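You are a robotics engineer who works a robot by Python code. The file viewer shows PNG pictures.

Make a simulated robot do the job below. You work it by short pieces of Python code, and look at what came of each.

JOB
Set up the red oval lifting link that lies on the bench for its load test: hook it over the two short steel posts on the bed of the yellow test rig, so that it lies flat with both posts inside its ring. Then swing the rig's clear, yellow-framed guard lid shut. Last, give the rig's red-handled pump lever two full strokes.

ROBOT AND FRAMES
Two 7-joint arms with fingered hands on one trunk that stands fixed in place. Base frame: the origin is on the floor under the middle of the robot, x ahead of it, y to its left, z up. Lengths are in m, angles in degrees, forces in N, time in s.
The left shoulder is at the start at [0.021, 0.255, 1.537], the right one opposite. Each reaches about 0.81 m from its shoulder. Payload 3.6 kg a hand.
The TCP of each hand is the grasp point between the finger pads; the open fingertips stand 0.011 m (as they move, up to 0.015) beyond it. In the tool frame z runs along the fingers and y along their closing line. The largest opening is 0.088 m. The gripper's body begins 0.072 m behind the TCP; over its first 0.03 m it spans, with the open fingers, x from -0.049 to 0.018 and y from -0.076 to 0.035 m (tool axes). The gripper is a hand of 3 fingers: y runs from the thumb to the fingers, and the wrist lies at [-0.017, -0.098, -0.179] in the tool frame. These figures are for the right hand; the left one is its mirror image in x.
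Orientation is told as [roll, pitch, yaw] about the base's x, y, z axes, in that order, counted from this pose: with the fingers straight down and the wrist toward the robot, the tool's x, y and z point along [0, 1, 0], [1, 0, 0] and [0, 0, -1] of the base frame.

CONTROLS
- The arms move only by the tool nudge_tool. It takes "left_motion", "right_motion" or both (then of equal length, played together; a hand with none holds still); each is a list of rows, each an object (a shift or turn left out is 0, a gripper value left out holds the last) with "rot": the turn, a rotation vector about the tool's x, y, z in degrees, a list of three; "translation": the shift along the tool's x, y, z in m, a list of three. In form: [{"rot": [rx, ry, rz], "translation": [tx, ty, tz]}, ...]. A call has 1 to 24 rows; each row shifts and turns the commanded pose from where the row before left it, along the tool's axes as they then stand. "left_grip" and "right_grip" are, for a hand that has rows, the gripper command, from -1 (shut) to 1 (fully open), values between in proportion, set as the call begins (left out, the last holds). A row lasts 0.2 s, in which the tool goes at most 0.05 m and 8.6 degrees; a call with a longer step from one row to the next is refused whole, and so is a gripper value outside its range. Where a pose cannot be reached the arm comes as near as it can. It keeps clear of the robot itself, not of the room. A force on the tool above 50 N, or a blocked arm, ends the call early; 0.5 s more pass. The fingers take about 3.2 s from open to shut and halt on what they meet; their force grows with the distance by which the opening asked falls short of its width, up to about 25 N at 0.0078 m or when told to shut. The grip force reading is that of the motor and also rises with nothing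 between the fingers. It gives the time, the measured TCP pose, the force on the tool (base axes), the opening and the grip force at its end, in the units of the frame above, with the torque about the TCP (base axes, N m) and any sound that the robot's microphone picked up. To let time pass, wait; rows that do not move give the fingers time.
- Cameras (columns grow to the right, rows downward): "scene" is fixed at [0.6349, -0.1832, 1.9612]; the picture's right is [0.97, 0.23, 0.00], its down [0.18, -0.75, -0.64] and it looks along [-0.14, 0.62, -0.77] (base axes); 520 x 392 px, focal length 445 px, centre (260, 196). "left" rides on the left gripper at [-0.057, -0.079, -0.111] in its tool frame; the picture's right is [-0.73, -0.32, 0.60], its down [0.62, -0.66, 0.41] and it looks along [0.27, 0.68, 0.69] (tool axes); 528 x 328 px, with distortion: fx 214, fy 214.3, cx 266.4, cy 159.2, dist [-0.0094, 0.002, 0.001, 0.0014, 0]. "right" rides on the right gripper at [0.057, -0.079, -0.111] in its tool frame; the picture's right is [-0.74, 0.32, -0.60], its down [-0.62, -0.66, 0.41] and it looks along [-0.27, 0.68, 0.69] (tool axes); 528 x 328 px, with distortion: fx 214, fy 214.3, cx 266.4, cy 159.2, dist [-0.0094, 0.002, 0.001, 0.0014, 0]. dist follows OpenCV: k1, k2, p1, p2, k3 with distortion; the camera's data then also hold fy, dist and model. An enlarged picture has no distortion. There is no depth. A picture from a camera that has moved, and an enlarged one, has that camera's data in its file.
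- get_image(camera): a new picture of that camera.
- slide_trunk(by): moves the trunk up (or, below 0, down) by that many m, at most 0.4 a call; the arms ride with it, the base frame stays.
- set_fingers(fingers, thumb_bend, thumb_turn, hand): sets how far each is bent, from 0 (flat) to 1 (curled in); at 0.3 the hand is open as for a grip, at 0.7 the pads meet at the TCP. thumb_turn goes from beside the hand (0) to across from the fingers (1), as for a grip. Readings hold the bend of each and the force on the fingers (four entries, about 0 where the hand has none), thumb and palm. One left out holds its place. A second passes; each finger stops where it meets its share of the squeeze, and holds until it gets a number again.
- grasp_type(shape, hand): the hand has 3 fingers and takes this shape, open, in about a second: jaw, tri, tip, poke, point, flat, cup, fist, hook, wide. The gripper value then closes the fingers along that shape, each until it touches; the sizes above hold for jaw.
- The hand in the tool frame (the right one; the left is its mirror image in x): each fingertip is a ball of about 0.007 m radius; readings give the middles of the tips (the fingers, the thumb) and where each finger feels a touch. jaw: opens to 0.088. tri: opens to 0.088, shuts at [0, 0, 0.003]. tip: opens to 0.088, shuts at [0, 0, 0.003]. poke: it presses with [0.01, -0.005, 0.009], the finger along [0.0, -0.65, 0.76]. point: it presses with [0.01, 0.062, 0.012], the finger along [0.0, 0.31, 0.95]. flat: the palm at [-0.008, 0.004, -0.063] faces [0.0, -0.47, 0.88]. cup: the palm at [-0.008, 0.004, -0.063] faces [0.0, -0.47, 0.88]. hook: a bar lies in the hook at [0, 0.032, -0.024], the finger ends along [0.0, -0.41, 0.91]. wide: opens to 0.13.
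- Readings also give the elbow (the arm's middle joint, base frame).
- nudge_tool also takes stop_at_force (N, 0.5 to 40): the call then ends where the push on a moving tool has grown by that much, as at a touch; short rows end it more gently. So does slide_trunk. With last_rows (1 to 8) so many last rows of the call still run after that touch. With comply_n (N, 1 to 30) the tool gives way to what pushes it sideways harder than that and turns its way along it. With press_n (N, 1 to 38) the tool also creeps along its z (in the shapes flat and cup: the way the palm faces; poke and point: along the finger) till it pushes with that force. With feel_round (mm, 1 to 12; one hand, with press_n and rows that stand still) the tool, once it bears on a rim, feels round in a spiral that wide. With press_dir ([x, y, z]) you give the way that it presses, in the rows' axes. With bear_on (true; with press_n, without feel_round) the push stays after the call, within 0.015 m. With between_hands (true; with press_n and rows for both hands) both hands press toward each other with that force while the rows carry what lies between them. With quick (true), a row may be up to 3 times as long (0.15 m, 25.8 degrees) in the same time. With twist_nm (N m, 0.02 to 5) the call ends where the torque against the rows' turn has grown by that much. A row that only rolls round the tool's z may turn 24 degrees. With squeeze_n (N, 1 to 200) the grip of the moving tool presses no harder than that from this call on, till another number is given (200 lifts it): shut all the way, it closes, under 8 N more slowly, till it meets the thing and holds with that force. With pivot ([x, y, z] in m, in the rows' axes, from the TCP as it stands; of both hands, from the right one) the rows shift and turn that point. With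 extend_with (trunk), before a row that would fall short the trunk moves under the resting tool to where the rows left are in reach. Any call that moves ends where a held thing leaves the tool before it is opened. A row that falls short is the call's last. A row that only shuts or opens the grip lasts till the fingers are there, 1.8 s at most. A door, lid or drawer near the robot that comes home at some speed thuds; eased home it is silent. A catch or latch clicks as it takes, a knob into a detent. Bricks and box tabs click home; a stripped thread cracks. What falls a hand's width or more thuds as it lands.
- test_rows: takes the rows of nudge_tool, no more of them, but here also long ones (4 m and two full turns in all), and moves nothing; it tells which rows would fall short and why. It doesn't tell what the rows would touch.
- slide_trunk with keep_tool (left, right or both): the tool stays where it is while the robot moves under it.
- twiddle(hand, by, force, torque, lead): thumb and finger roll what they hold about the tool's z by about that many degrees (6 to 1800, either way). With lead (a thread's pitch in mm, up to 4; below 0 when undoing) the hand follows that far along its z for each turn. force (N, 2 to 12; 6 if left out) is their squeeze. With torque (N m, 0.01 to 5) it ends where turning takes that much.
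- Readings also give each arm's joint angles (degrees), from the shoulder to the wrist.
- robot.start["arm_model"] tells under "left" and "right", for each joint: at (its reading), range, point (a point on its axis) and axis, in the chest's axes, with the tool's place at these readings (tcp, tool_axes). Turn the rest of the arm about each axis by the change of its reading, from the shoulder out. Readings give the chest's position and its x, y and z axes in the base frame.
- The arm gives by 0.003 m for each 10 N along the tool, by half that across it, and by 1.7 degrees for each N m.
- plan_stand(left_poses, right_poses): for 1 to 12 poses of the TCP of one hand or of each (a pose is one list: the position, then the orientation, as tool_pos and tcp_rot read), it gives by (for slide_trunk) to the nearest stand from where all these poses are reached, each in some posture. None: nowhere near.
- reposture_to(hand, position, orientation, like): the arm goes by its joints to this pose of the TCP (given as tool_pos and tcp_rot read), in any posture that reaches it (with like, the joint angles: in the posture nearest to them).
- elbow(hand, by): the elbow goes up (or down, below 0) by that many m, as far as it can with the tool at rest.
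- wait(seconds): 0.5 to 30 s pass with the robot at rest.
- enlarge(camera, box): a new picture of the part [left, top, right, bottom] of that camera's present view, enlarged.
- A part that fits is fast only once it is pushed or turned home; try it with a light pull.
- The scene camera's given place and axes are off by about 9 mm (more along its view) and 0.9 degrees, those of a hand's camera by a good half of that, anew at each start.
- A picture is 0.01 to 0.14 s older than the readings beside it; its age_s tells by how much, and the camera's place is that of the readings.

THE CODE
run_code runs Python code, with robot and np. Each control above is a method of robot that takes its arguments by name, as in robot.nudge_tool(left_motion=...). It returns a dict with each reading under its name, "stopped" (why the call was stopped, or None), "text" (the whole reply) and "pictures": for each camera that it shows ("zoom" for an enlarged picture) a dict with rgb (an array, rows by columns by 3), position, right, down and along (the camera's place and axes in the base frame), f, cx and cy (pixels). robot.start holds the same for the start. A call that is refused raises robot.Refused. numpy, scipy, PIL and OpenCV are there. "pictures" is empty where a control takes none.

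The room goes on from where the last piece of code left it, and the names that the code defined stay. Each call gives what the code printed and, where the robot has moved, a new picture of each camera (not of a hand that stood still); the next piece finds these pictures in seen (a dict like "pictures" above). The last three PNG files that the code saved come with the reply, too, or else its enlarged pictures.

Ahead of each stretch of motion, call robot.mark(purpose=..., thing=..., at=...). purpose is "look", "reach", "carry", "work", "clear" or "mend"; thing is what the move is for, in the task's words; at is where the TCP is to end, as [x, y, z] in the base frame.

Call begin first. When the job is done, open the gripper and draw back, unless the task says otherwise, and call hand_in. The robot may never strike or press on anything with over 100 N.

Request:
begin()

```text
The code runs in /workdir/runs/start0.
t: 0.0
left_tool_pos: [0.3133, 0.4798, 1.5098]
left_tcp_rot: [-0.1, 0.2, 0.0]
left_contact_force: [0.6, 0.2, -0.2]
left_wrist_torque: [0.01, 0.01, 0.04]
left_width: 0.0878
left_finger_force: 0.1
left_shape: jaw
left_bend: [0.3, 0.3, 0.97]
left_finger forces: [0.0, 0.1, 0.1, 0.1, 0.0, 0.1]
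left_fingertips: [[-0.01, 0.0508, 0.0028], [0.0099, 0.0511, 0.0036], [-0.0002, -0.0515, 0.0006]]
left_joint angles: [-13.1, 76.0, 58.2, 121.8, 86.1, -100.8, 19.9]
left_elbow: [0.0219, 0.5623, 1.4817]
right_tool_pos: [0.412, 0.0441, 1.5423]
right_tcp_rot: [-0.1, 0.1, 0.0]
right_contact_force: [0.3, -0.1, -0.3]
right_wrist_torque: [0.01, 0.0, -0.02]
right_width: 0.0877
right_finger_force: 0.1
right_shape: jaw
right_bend: [0.3, 0.3, 0.97]
right_finger forces: [0.0, 0.0, 0.1, 0.0, 0.0, 0.0]
right_fingertips: [[0.0096, 0.0514, 0.0027], [-0.0092, 0.0511, 0.0029], [-0.0007, -0.0511, 0.001]]
right_joint angles: [114.9, 6.3, -81.4, 96.3, -101.4, 98.4, -91.7]
right_elbow: [0.3012, -0.2623, 1.6744]
trunk travel left (down, up): [-0.678, 0.079]
chest position: [0.0026, 0.0033, 1.5352]
chest axes: [[1.0, 0.0004, -0.0034], [-0.0004, 1.0, -0.0015], [0.0034, 0.0015, 1.0]]
at 0 s; pictures: scene, right, left
```

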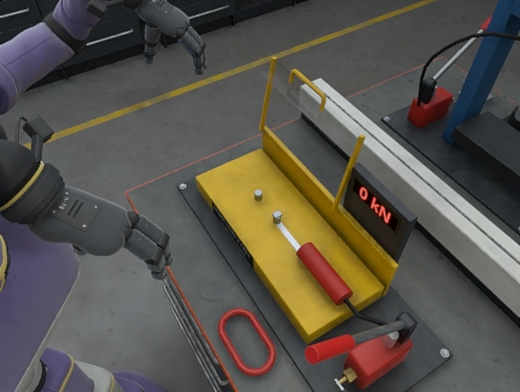

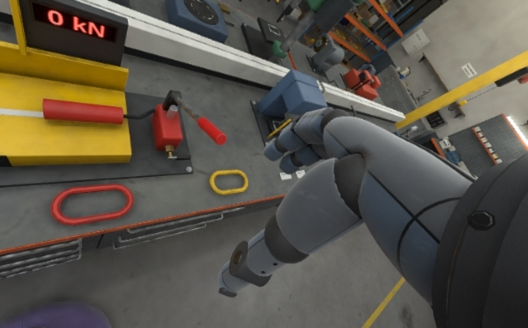

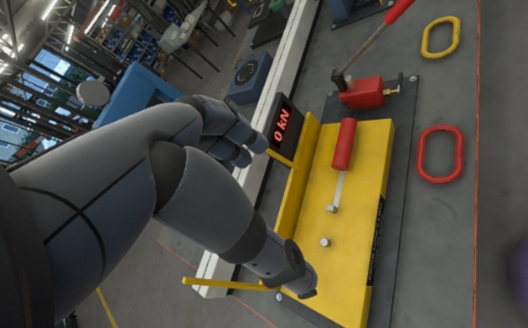

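```python
import json
from PIL import Image
S=robot.start
print(S.keys())
for k,p in S['pictures'].items():
    print(k,{a:(np.round(b,4).tolist() if a not in('model',) else b) for a,b in p.items() if a!='rgb'})
print(json.dumps(S['arm_model'],default=lambda x:np.array(x).tolist()))
for k,p in S['pictures'].items():
    im=Image.fromarray(p['rgb']); im.resize((im.width*3,im.height*3),Image.LANCZOS).save(f'{k}0.png')
```

```text
dict_keys(['stopped', 'text', 't', 'left_tool_pos', 'left_tcp_rot', 'left_contact_force', 'left_wrist_torque', 'left_width', 'left_finger_force', 'left_shape', 'left_bend', 'left_finger forces', 'left_fingertips', 'left_joint angles', 'left_elbow', 'right_tool_pos', 'right_tcp_rot', 'right_contact_force', 'right_wrist_torque', 'right_width', 'right_finger_force', 'right_shape', 'right_bend', 'right_finger forces', 'right_fingertips', 'right_joint angles', 'right_elbow', 'trunk travel left (down, up)', 'chest position', 'chest axes', 'pictures', 'arm_model'])
scene {'position': [0.6349, -0.1832, 1.9612], 'right': [0.9739, 0.2268, 0.0], 'down': [0.1751, -0.7519, -0.6356], 'along': [-0.1441, 0.6191, -0.772], 'f': 445.4, 'cx': 260.0, 'cy': 196.0, 'age_s': 0.056}
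right {'position': [0.3327, 0.1011, 1.6541], 'right': [0.3218, -0.7338, 0.5983], 'down': [-0.6658, -0.6247, -0.408], 'along': [0.6731, -0.267, -0.6896], 'f': 214.0, 'cx': 266.4, 'cy': 159.2, 'fy': 214.3, 'dist': [-0.0094, 0.002, 0.001, 0.0014, 0.0], 'model': 'radial', 'age_s': 0.051}
left {'position': [0.2346, 0.4222, 1.6203], 'right': [-0.3204, -0.7348, -0.598], 'down': [-0.6655, 0.6238, -0.4099], 'along': [0.6741, 0.2666, -0.6888], 'f': 214.0, 'cx': 266.4, 'cy': 159.2, 'fy': 214.3, 'dist': [-0.0094, 0.002, 0.001, 0.0014, 0.0], 'model': 'radial', 'age_s': 0.053}
{"left": {"at": [-13.06, 75.98, 58.24, 121.77, 86.1, -100.77, 19.94], "range": [[-66.0, 170.0], [-23.0, 147.0], [-147.0, 147.0], [2.0, 144.0], [-164.0, 164.0], [-115.0, 115.0], [-172.0, 172.0]], "point": [[0.017, 0.1843, 0.0011], [0.017, 0.2523, 0.0012], [0.0119, 0.3432, -0.0208], [0.0204, 0.5611, -0.052], [0.0871, 0.5573, 0.0179], [0.2089, 0.4913, 0.1563], [0.2422, 0.4914, 0.1126]], "axis": [[0.0, -1.0, -0.0015], [0.9746, 0.0003, -0.2242], [0.0543, -0.9706, 0.2346], [0.7141, -0.1265, -0.6885], [-0.6219, 0.3369, -0.7069], [-0.272, -0.9395, -0.2084], [-0.6052, -0.0013, 0.7961]], "slides": [false, false, false, false, false, false, false], "tcp": [0.3075, 0.4749, -0.0222], "tool_axes": [[0.0006, 1.0, 0.0021], [1.0, -0.0006, 0.0042], [0.0042, 0.0021, -1.0]]}, "right": {"at": [114.89, 6.26, -81.38, 96.3, -101.4, 98.37, -91.7], "range": [[-66.0, 170.0], [-23.0, 147.0], [-147.0, 147.0], [2.0, 144.0], [-164.0, 164.0], [-115.0, 115.0], [-172.0, 172.0]], "point": [[0.017, -0.1889, 0.0005], [0.017, -0.2569, 0.0004], [0.1014, -0.2672, 0.0397], [0.2991, -0.2625, 0.1368], [0.3194, -0.1714, 0.162], [0.3067, 0.0222, 0.1886], [0.34, 0.0223, 0.1448]], "axis": [[0.0, -1.0, -0.0015], [0.4226, 0.0014, -0.9063], [0.9009, -0.1097, 0.4199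], [-0.4326, -0.1503, 0.889], [-0.0646, 0.9886, 0.1357], [-0.796, 0.031, -0.6045], [0.6049, 0.0016, -0.7963]], "slides": [false, false, false, false, false, false, false], "tcp": [0.4053, 0.0393, 0.0101], "tool_axes": [[0.0, 1.0, 0.0021], [1.0, 0.0, 0.0038], [0.0038, 0.0021, -1.0]]}}
at 0 s; pictures: scene0.png, right0.png, left0.png
```

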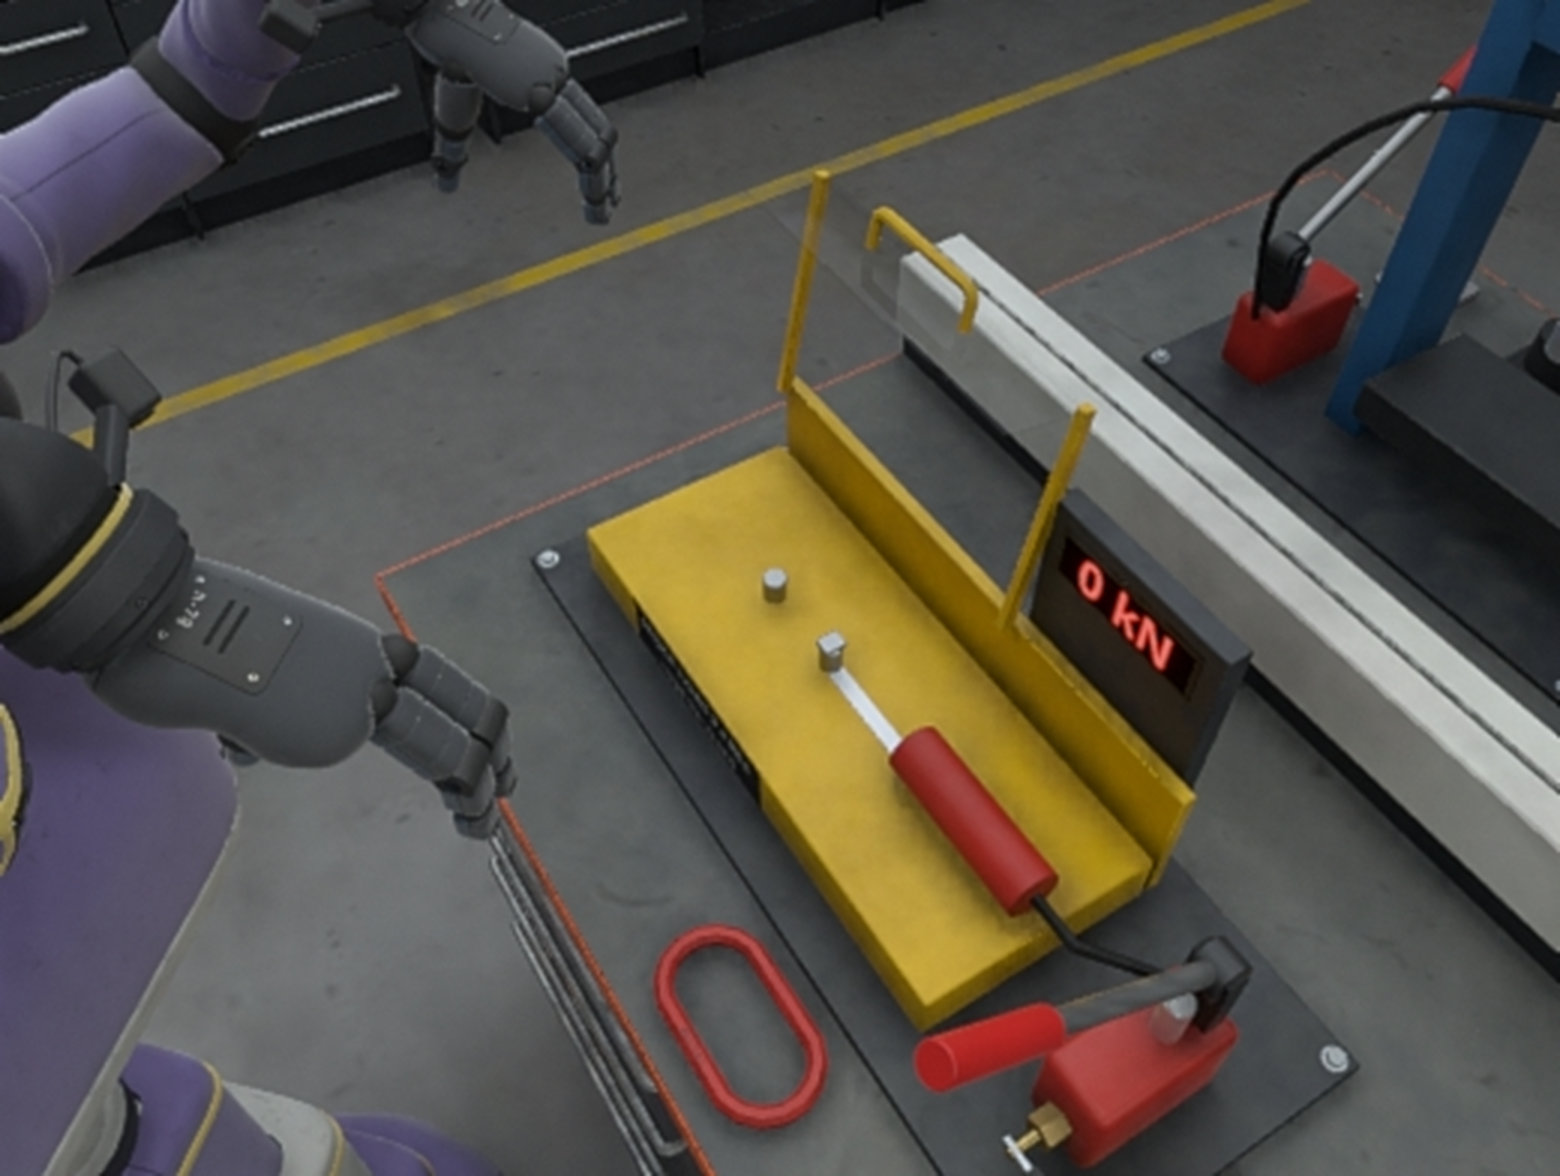

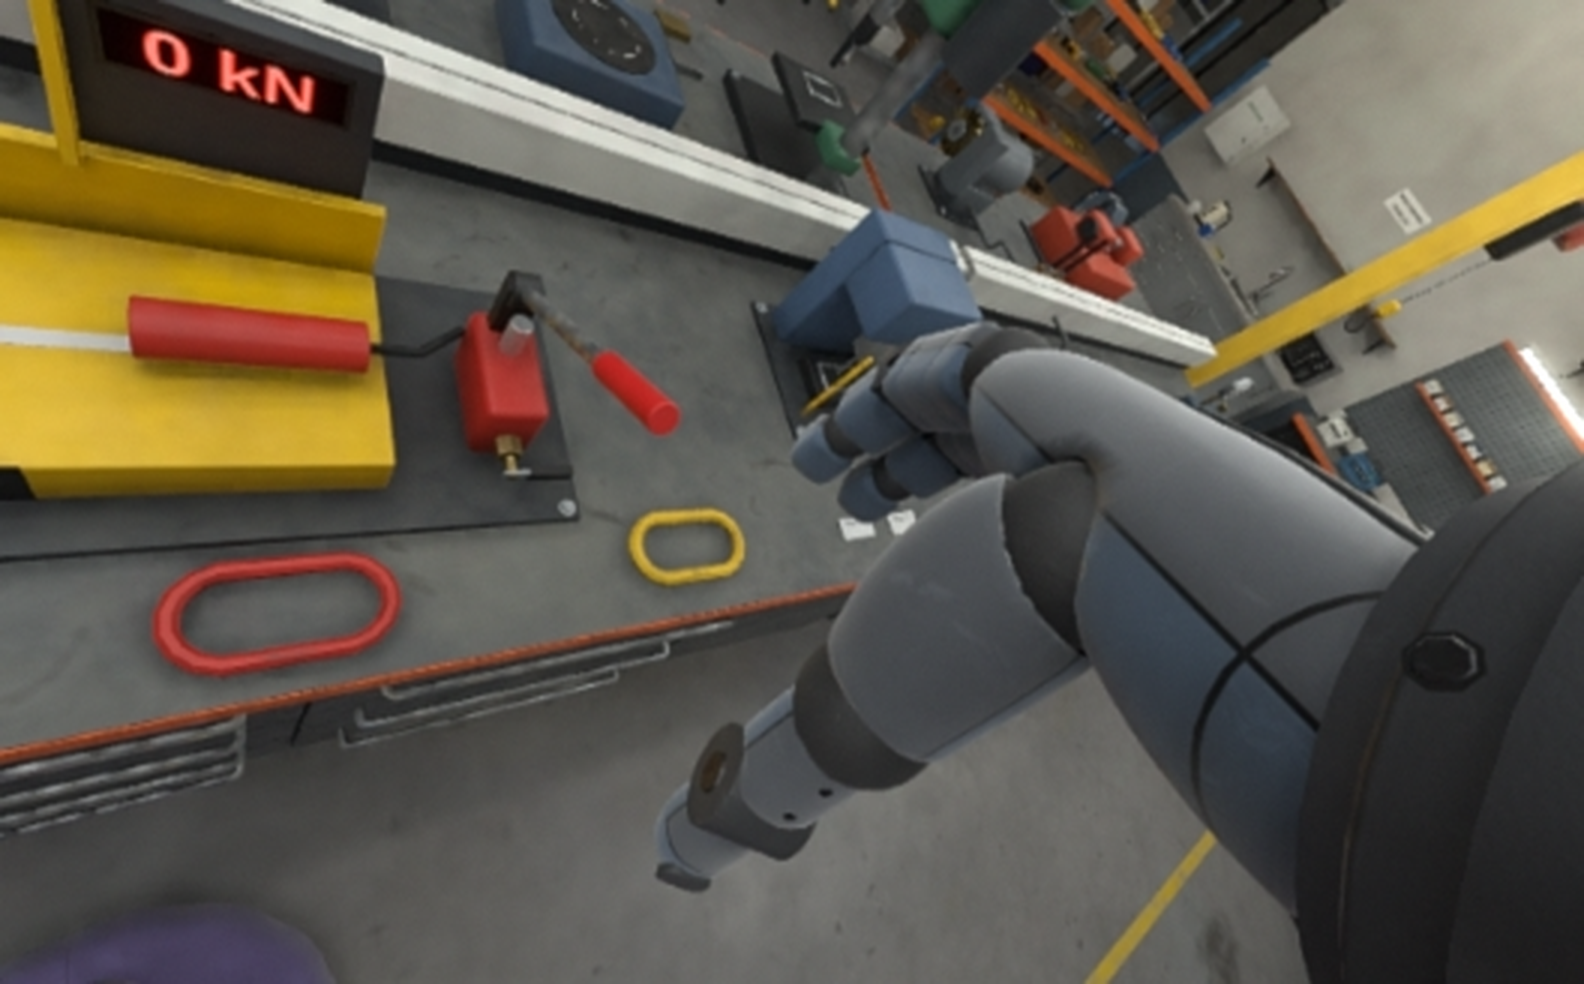

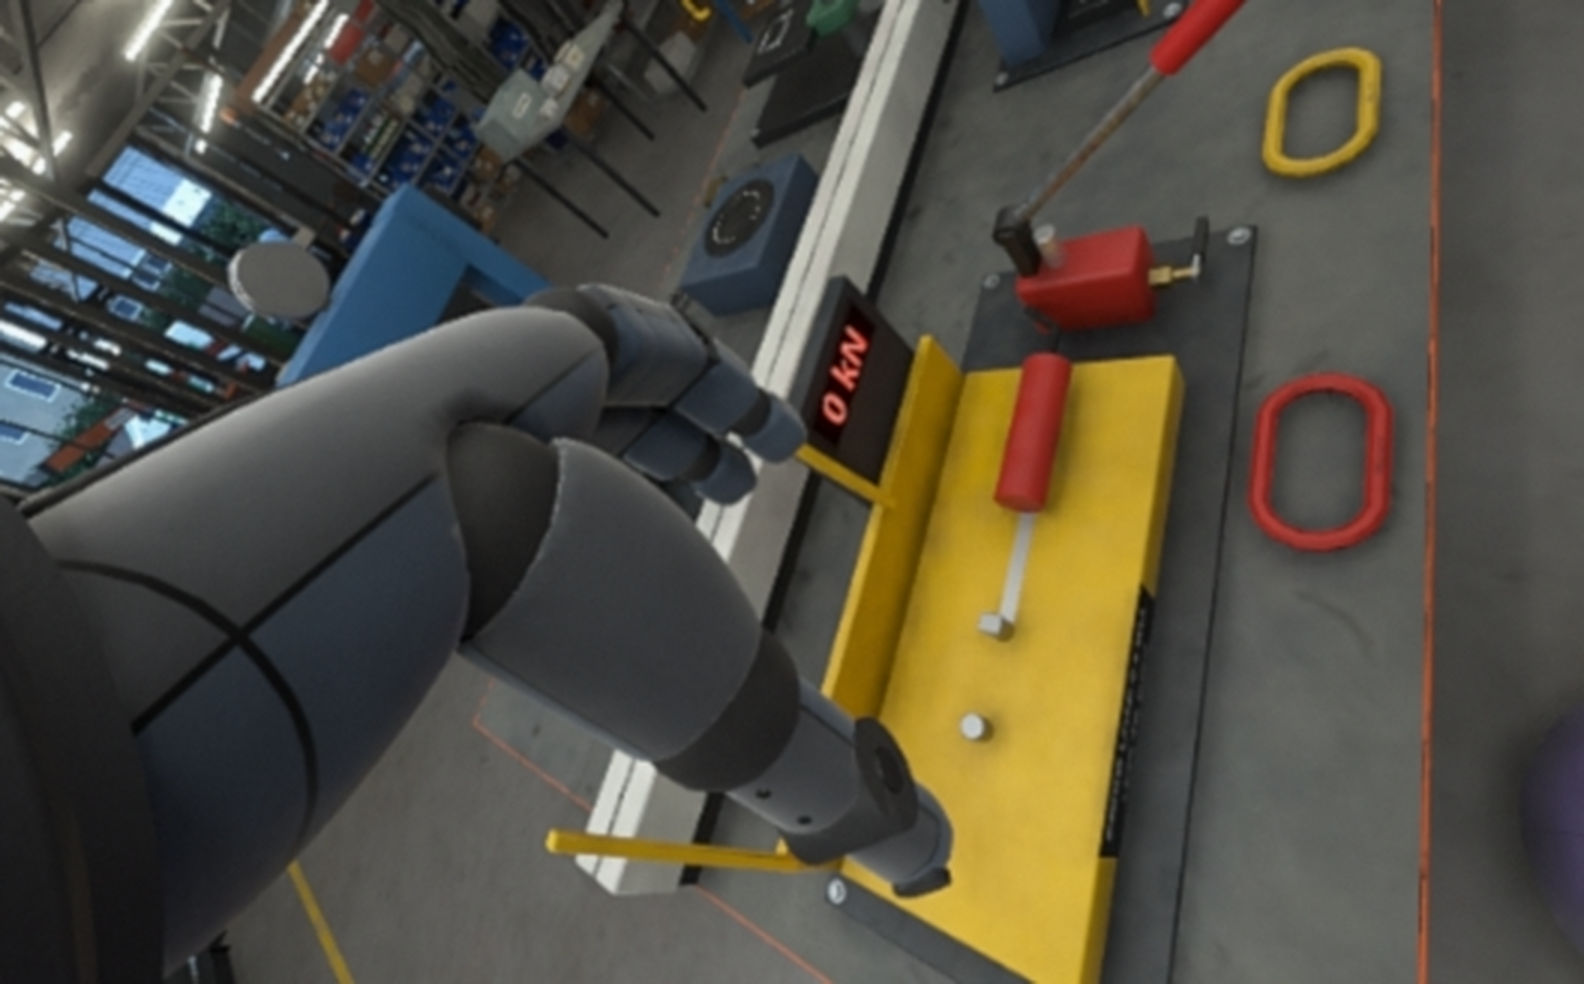

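```python
Z={}
def zoom(name,cam,box,scale=None):
    r=robot.enlarge(camera=cam,box=box)
    p=r['pictures']['zoom']; Z[name]=p
    im=Image.fromarray(p['rgb'])
    if scale: im=im.resize((im.width*scale,im.height*scale),Image.LANCZOS)
    im.save(name+'.png')
    print(name,p['rgb'].shape,{a:np.round(b,4).tolist() for a,b in p.items() if a not in('rgb','model')})
    return p
zoom('s_lid','scene',[235,40,405,225],2)
zoom('s_posts','scene',[235,175,315,235],2)
zoom('s_pump','scene',[290,290,430,392],2)
```

```text
s_lid (392, 520, 3) {'position': [0.6349, -0.1832, 1.9612], 'right': [0.9739, 0.2268, 0.0], 'down': [0.1751, -0.7519, -0.6356], 'along': [-0.1441, 0.6191, -0.772], 'f': 943.7, 'cx': 132.9, 'cy': 330.6, 'age_s': 0.056}
s_posts (392, 520, 3) {'position': [0.6349, -0.1832, 1.9612], 'right': [0.9739, 0.2268, 0.0], 'down': [0.1751, -0.7519, -0.6356], 'along': [-0.1441, 0.6191, -0.772], 'f': 2894.9, 'cx': 162.5, 'cy': 137.5, 'age_s': 0.056}
s_pump (392, 520, 3) {'position': [0.6349, -0.1832, 1.9612], 'right': [0.9739, 0.2268, 0.0], 'down': [0.1751, -0.7519, -0.6356], 'along': [-0.1441, 0.6191, -0.772], 'f': 1654.2, 'cx': -111.4, 'cy': -336.0, 'age_s': 0.056}
at 0 s; pictures: s_lid.png, s_posts.png, s_pump.png
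```

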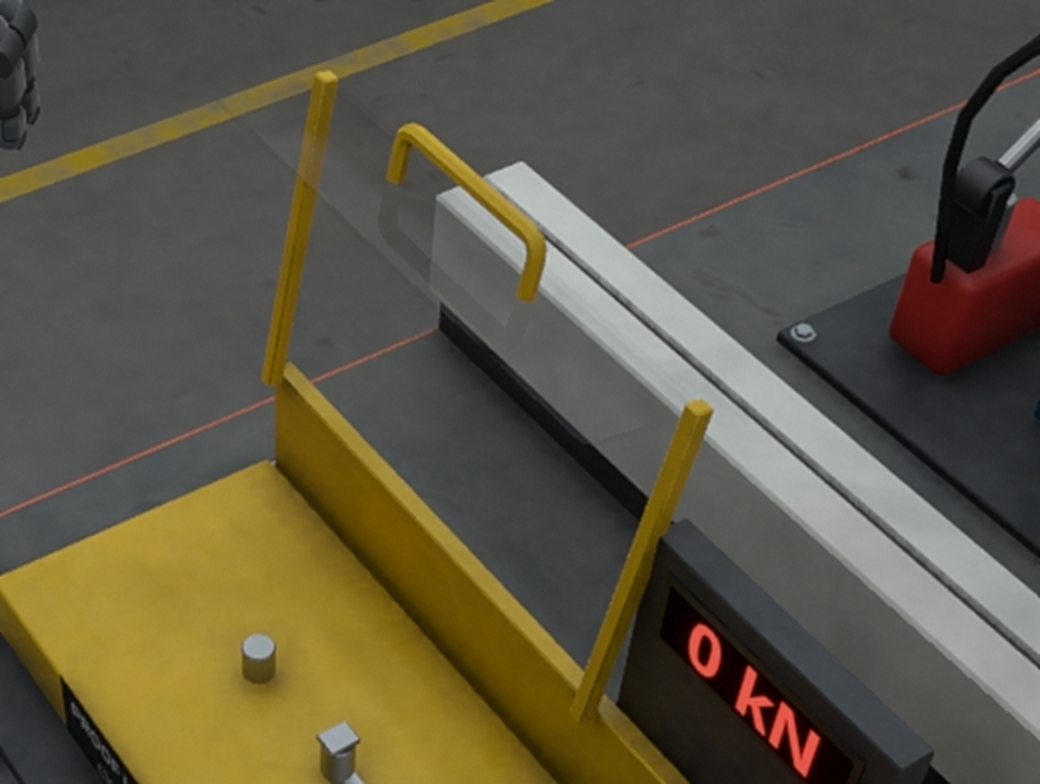

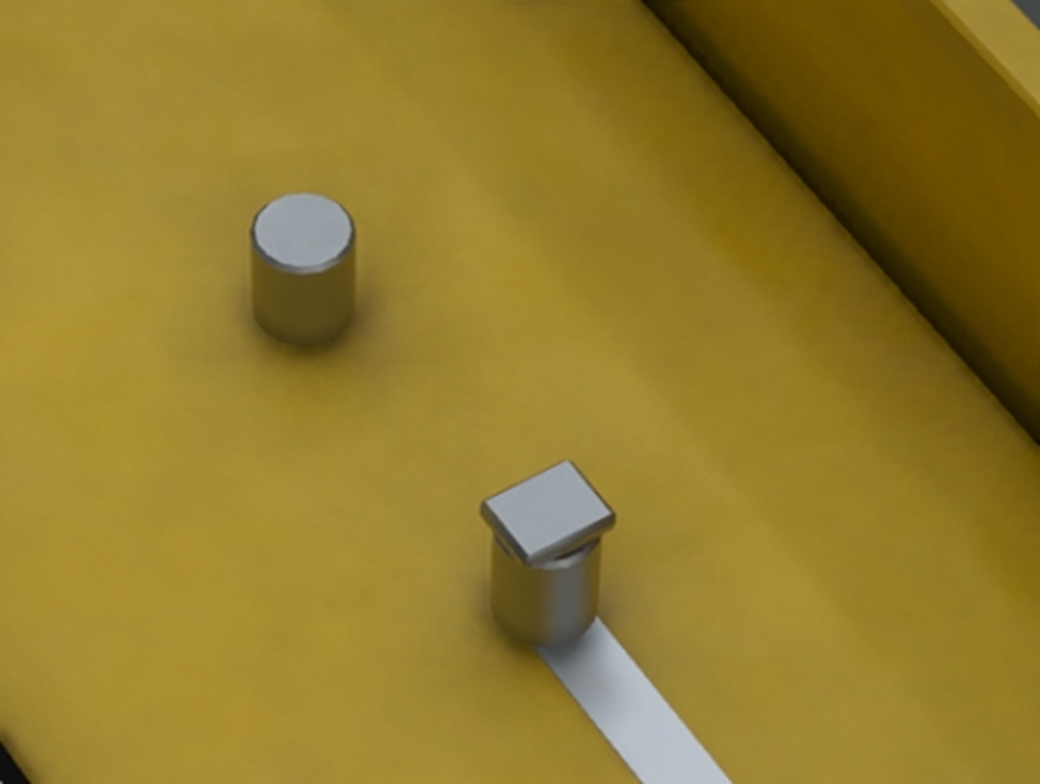

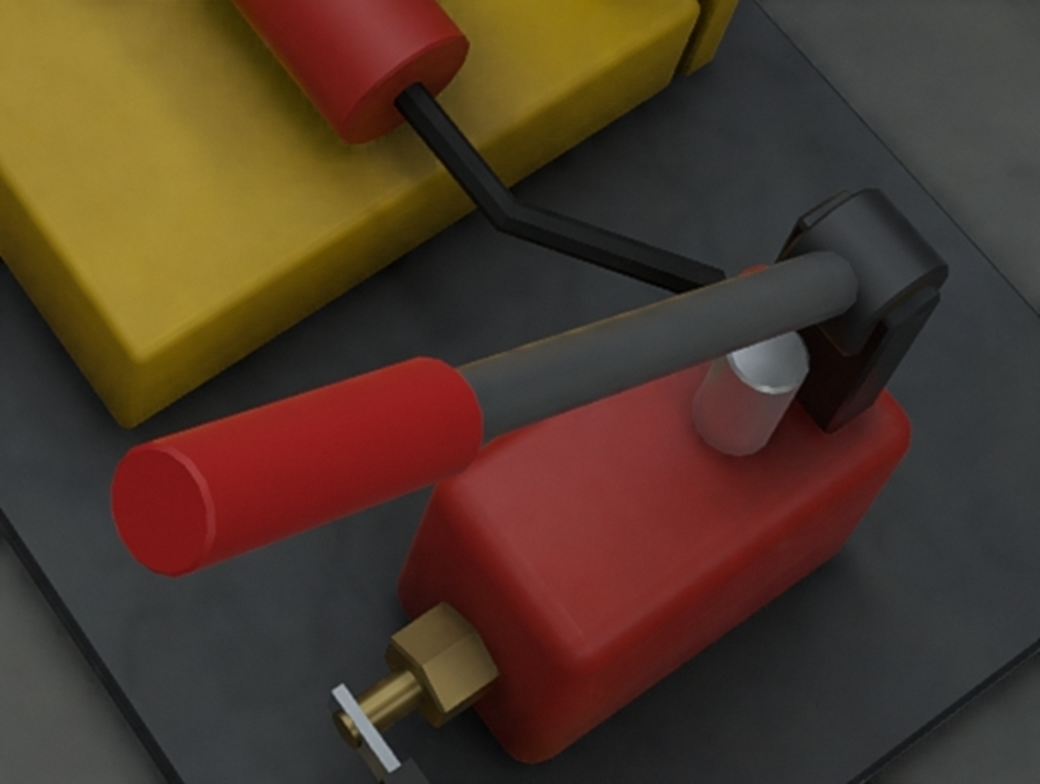

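```python
zoom('l_posts','left',[290,180,380,260],2)
zoom('l_pump','left',[320,0,440,130],2)
zoom('l_link','left',[385,110,500,195],2)
```

```text
l_posts (328, 528, 3) {'position': [0.2346, 0.4222, 1.6203], 'right': [-0.3204, -0.7348, -0.598], 'down': [-0.6655, 0.6238, -0.4099], 'along': [0.6741, 0.2666, -0.6888], 'f': 878.0, 'cx': -17.6, 'cy': -85.1, 'age_s': 0.053}
l_pump (328, 528, 3) {'position': [0.2346, 0.4222, 1.6203], 'right': [-0.3204, -0.7348, -0.598], 'down': [-0.6655, 0.6238, -0.4099], 'along': [0.6741, 0.2666, -0.6888], 'f': 535.2, 'cx': -21.5, 'cy': 401.3, 'age_s': 0.053}
l_link (328, 528, 3) {'position': [0.2346, 0.4222, 1.6203], 'right': [-0.3204, -0.7348, -0.598], 'down': [-0.6655, 0.6238, -0.4099], 'along': [0.6741, 0.2666, -0.6888], 'f': 822.8, 'cx': -415.3, 'cy': 190.9, 'age_s': 0.053}
at 0 s; pictures: l_posts.png, l_pump.png, l_link.png
```

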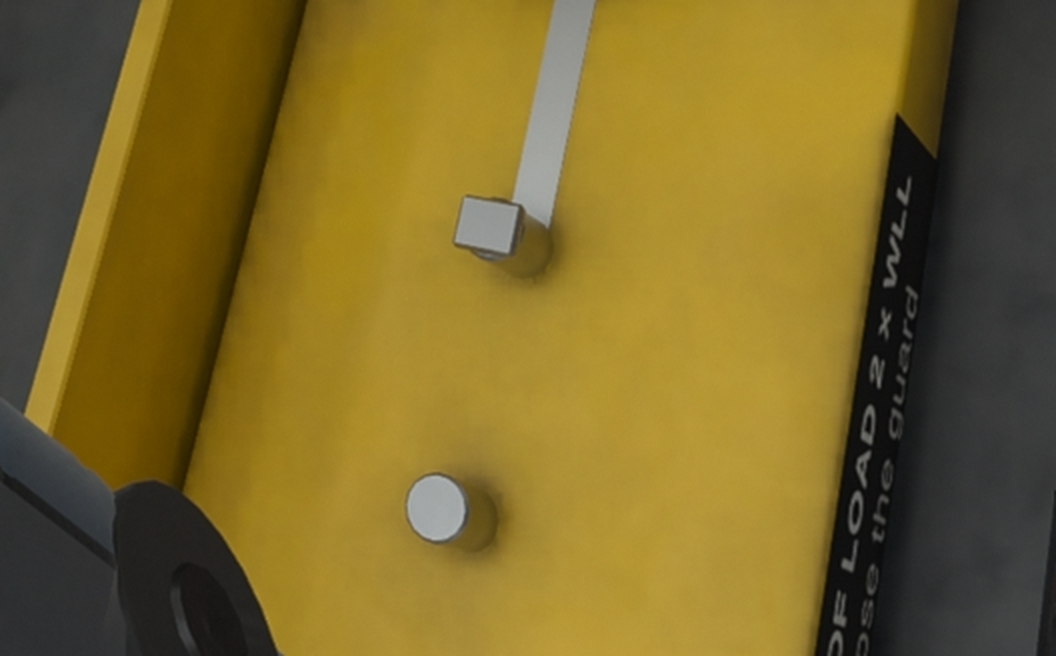

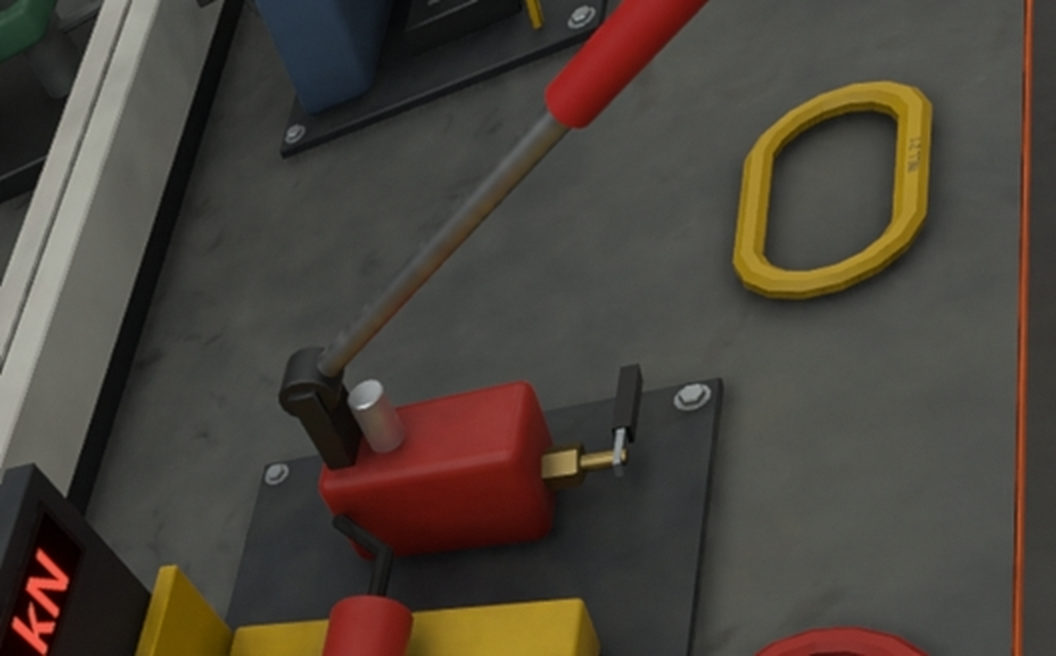

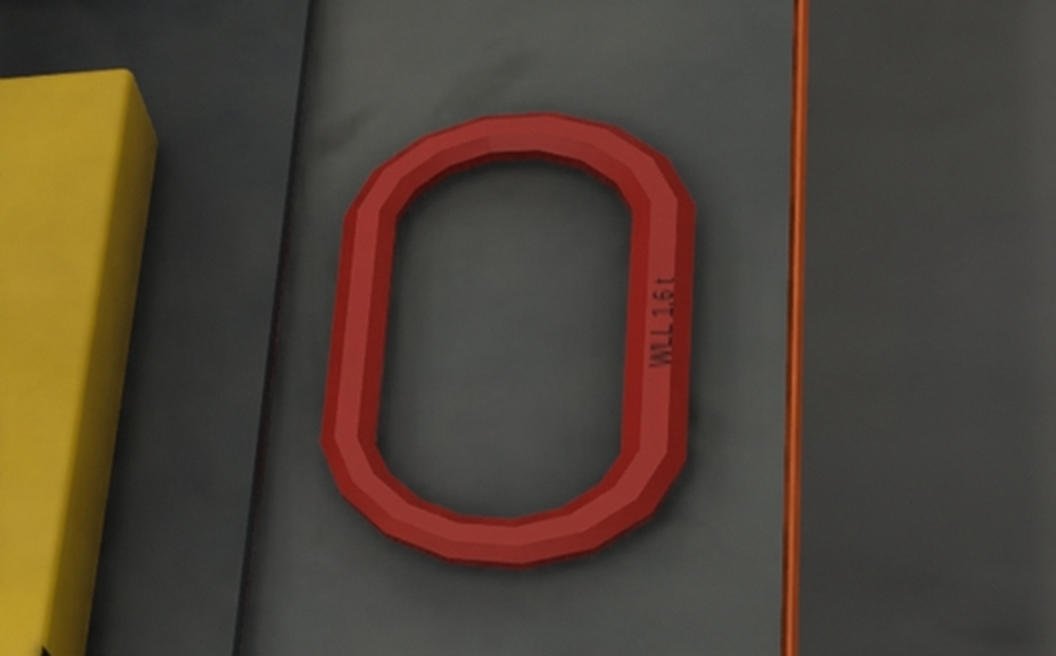

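```python
zoom('r_pump','right',[130,80,250,180],2)
zoom('r_link','right',[30,150,160,240],2)
zoom('s_link','scene',[195,295,305,385],2)
```

```text
r_pump (328, 528, 3) {'position': [0.3327, 0.1011, 1.6541], 'right': [0.3218, -0.7338, 0.5983], 'down': [-0.6658, -0.6247, -0.408], 'along': [0.6731, -0.267, -0.6896], 'f': 698.6, 'cx': 515.3, 'cy': 260.4, 'age_s': 0.051}
r_link (328, 528, 3) {'position': [0.3327, 0.1011, 1.6541], 'right': [0.3218, -0.7338, 0.5983], 'down': [-0.6658, -0.6247, -0.408], 'along': [0.6731, -0.267, -0.6896], 'f': 772.7, 'cx': 889.5, 'cy': 34.4, 'age_s': 0.051}
s_link (392, 520, 3) {'position': [0.6349, -0.1832, 1.9612], 'right': [0.9739, 0.2268, 0.0], 'down': [0.1751, -0.7519, -0.6356], 'along': [-0.1441, 0.6191, -0.772], 'f': 1939.8, 'cx': 303.6, 'cy': -431.2, 'age_s': 0.056}
at 0 s; pictures: r_pump.png, r_link.png, s_link.png
```

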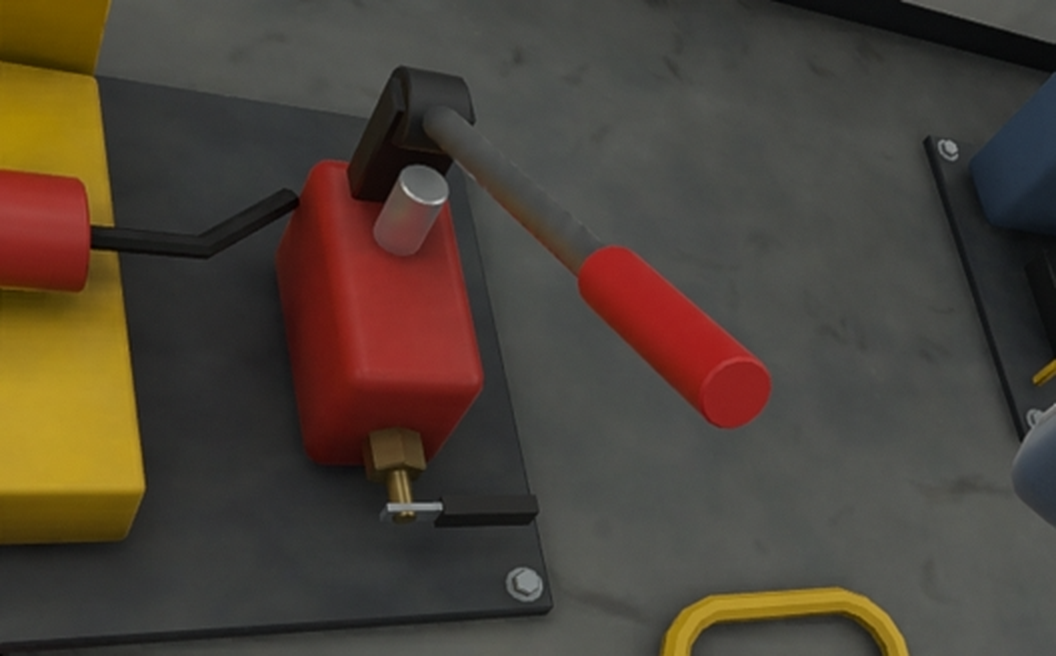

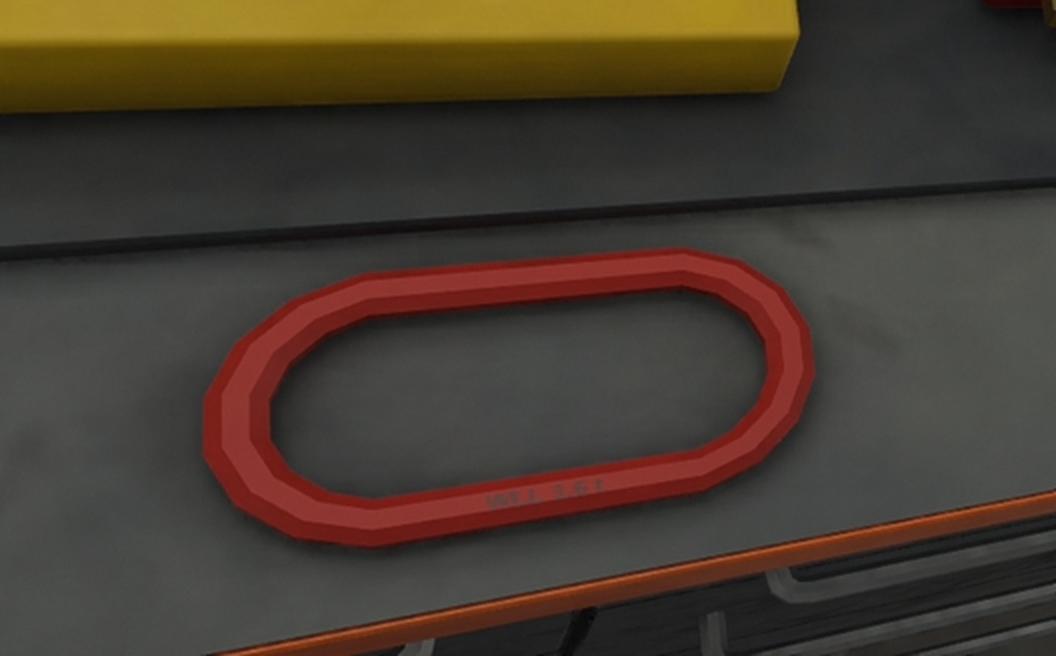

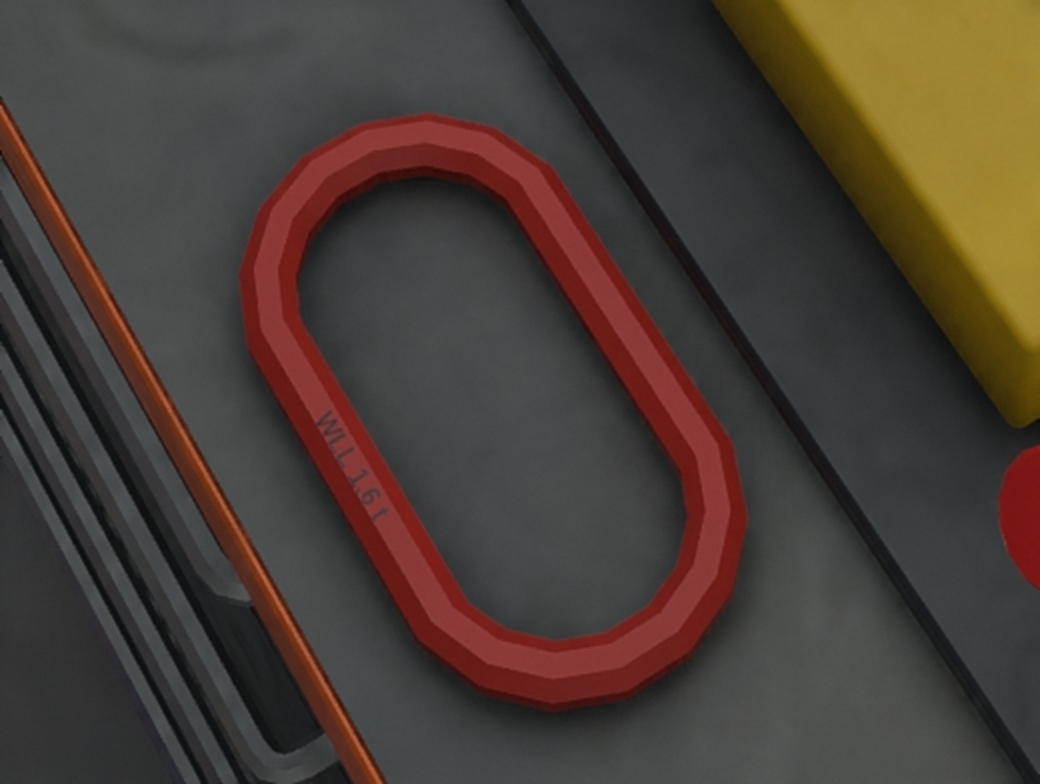

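```python
zoom('l_lid','left',[160,130,380,328],2)
zoom('r_lid','right',[0,0,140,110],2)
zoom('s_handle','scene',[245,45,375,150],2)
```

```text
l_lid (328, 528, 3) {'position': [0.2346, 0.4222, 1.6203], 'right': [-0.3204, -0.7348, -0.598], 'down': [-0.6655, 0.6238, -0.4099], 'along': [0.6741, 0.2666, -0.6888], 'f': 353.4, 'cx': 258.7, 'cy': 48.4, 'age_s': 0.053}
r_lid (328, 528, 3) {'position': [0.3327, 0.1011, 1.6541], 'right': [0.3218, -0.7338, 0.5983], 'down': [-0.6658, -0.6247, -0.408], 'along': [0.6731, -0.267, -0.6896], 'f': 624.2, 'cx': 802.5, 'cy': 472.7, 'age_s': 0.051}
s_handle (392, 520, 3) {'position': [0.6349, -0.1832, 1.9612], 'right': [0.9739, 0.2268, 0.0], 'down': [0.1751, -0.7519, -0.6356], 'along': [-0.1441, 0.6191, -0.772], 'f': 1662.7, 'cx': 73.3, 'cy': 563.7, 'age_s': 0.056}
at 0 s; pictures: l_lid.png, r_lid.png, s_handle.png
```

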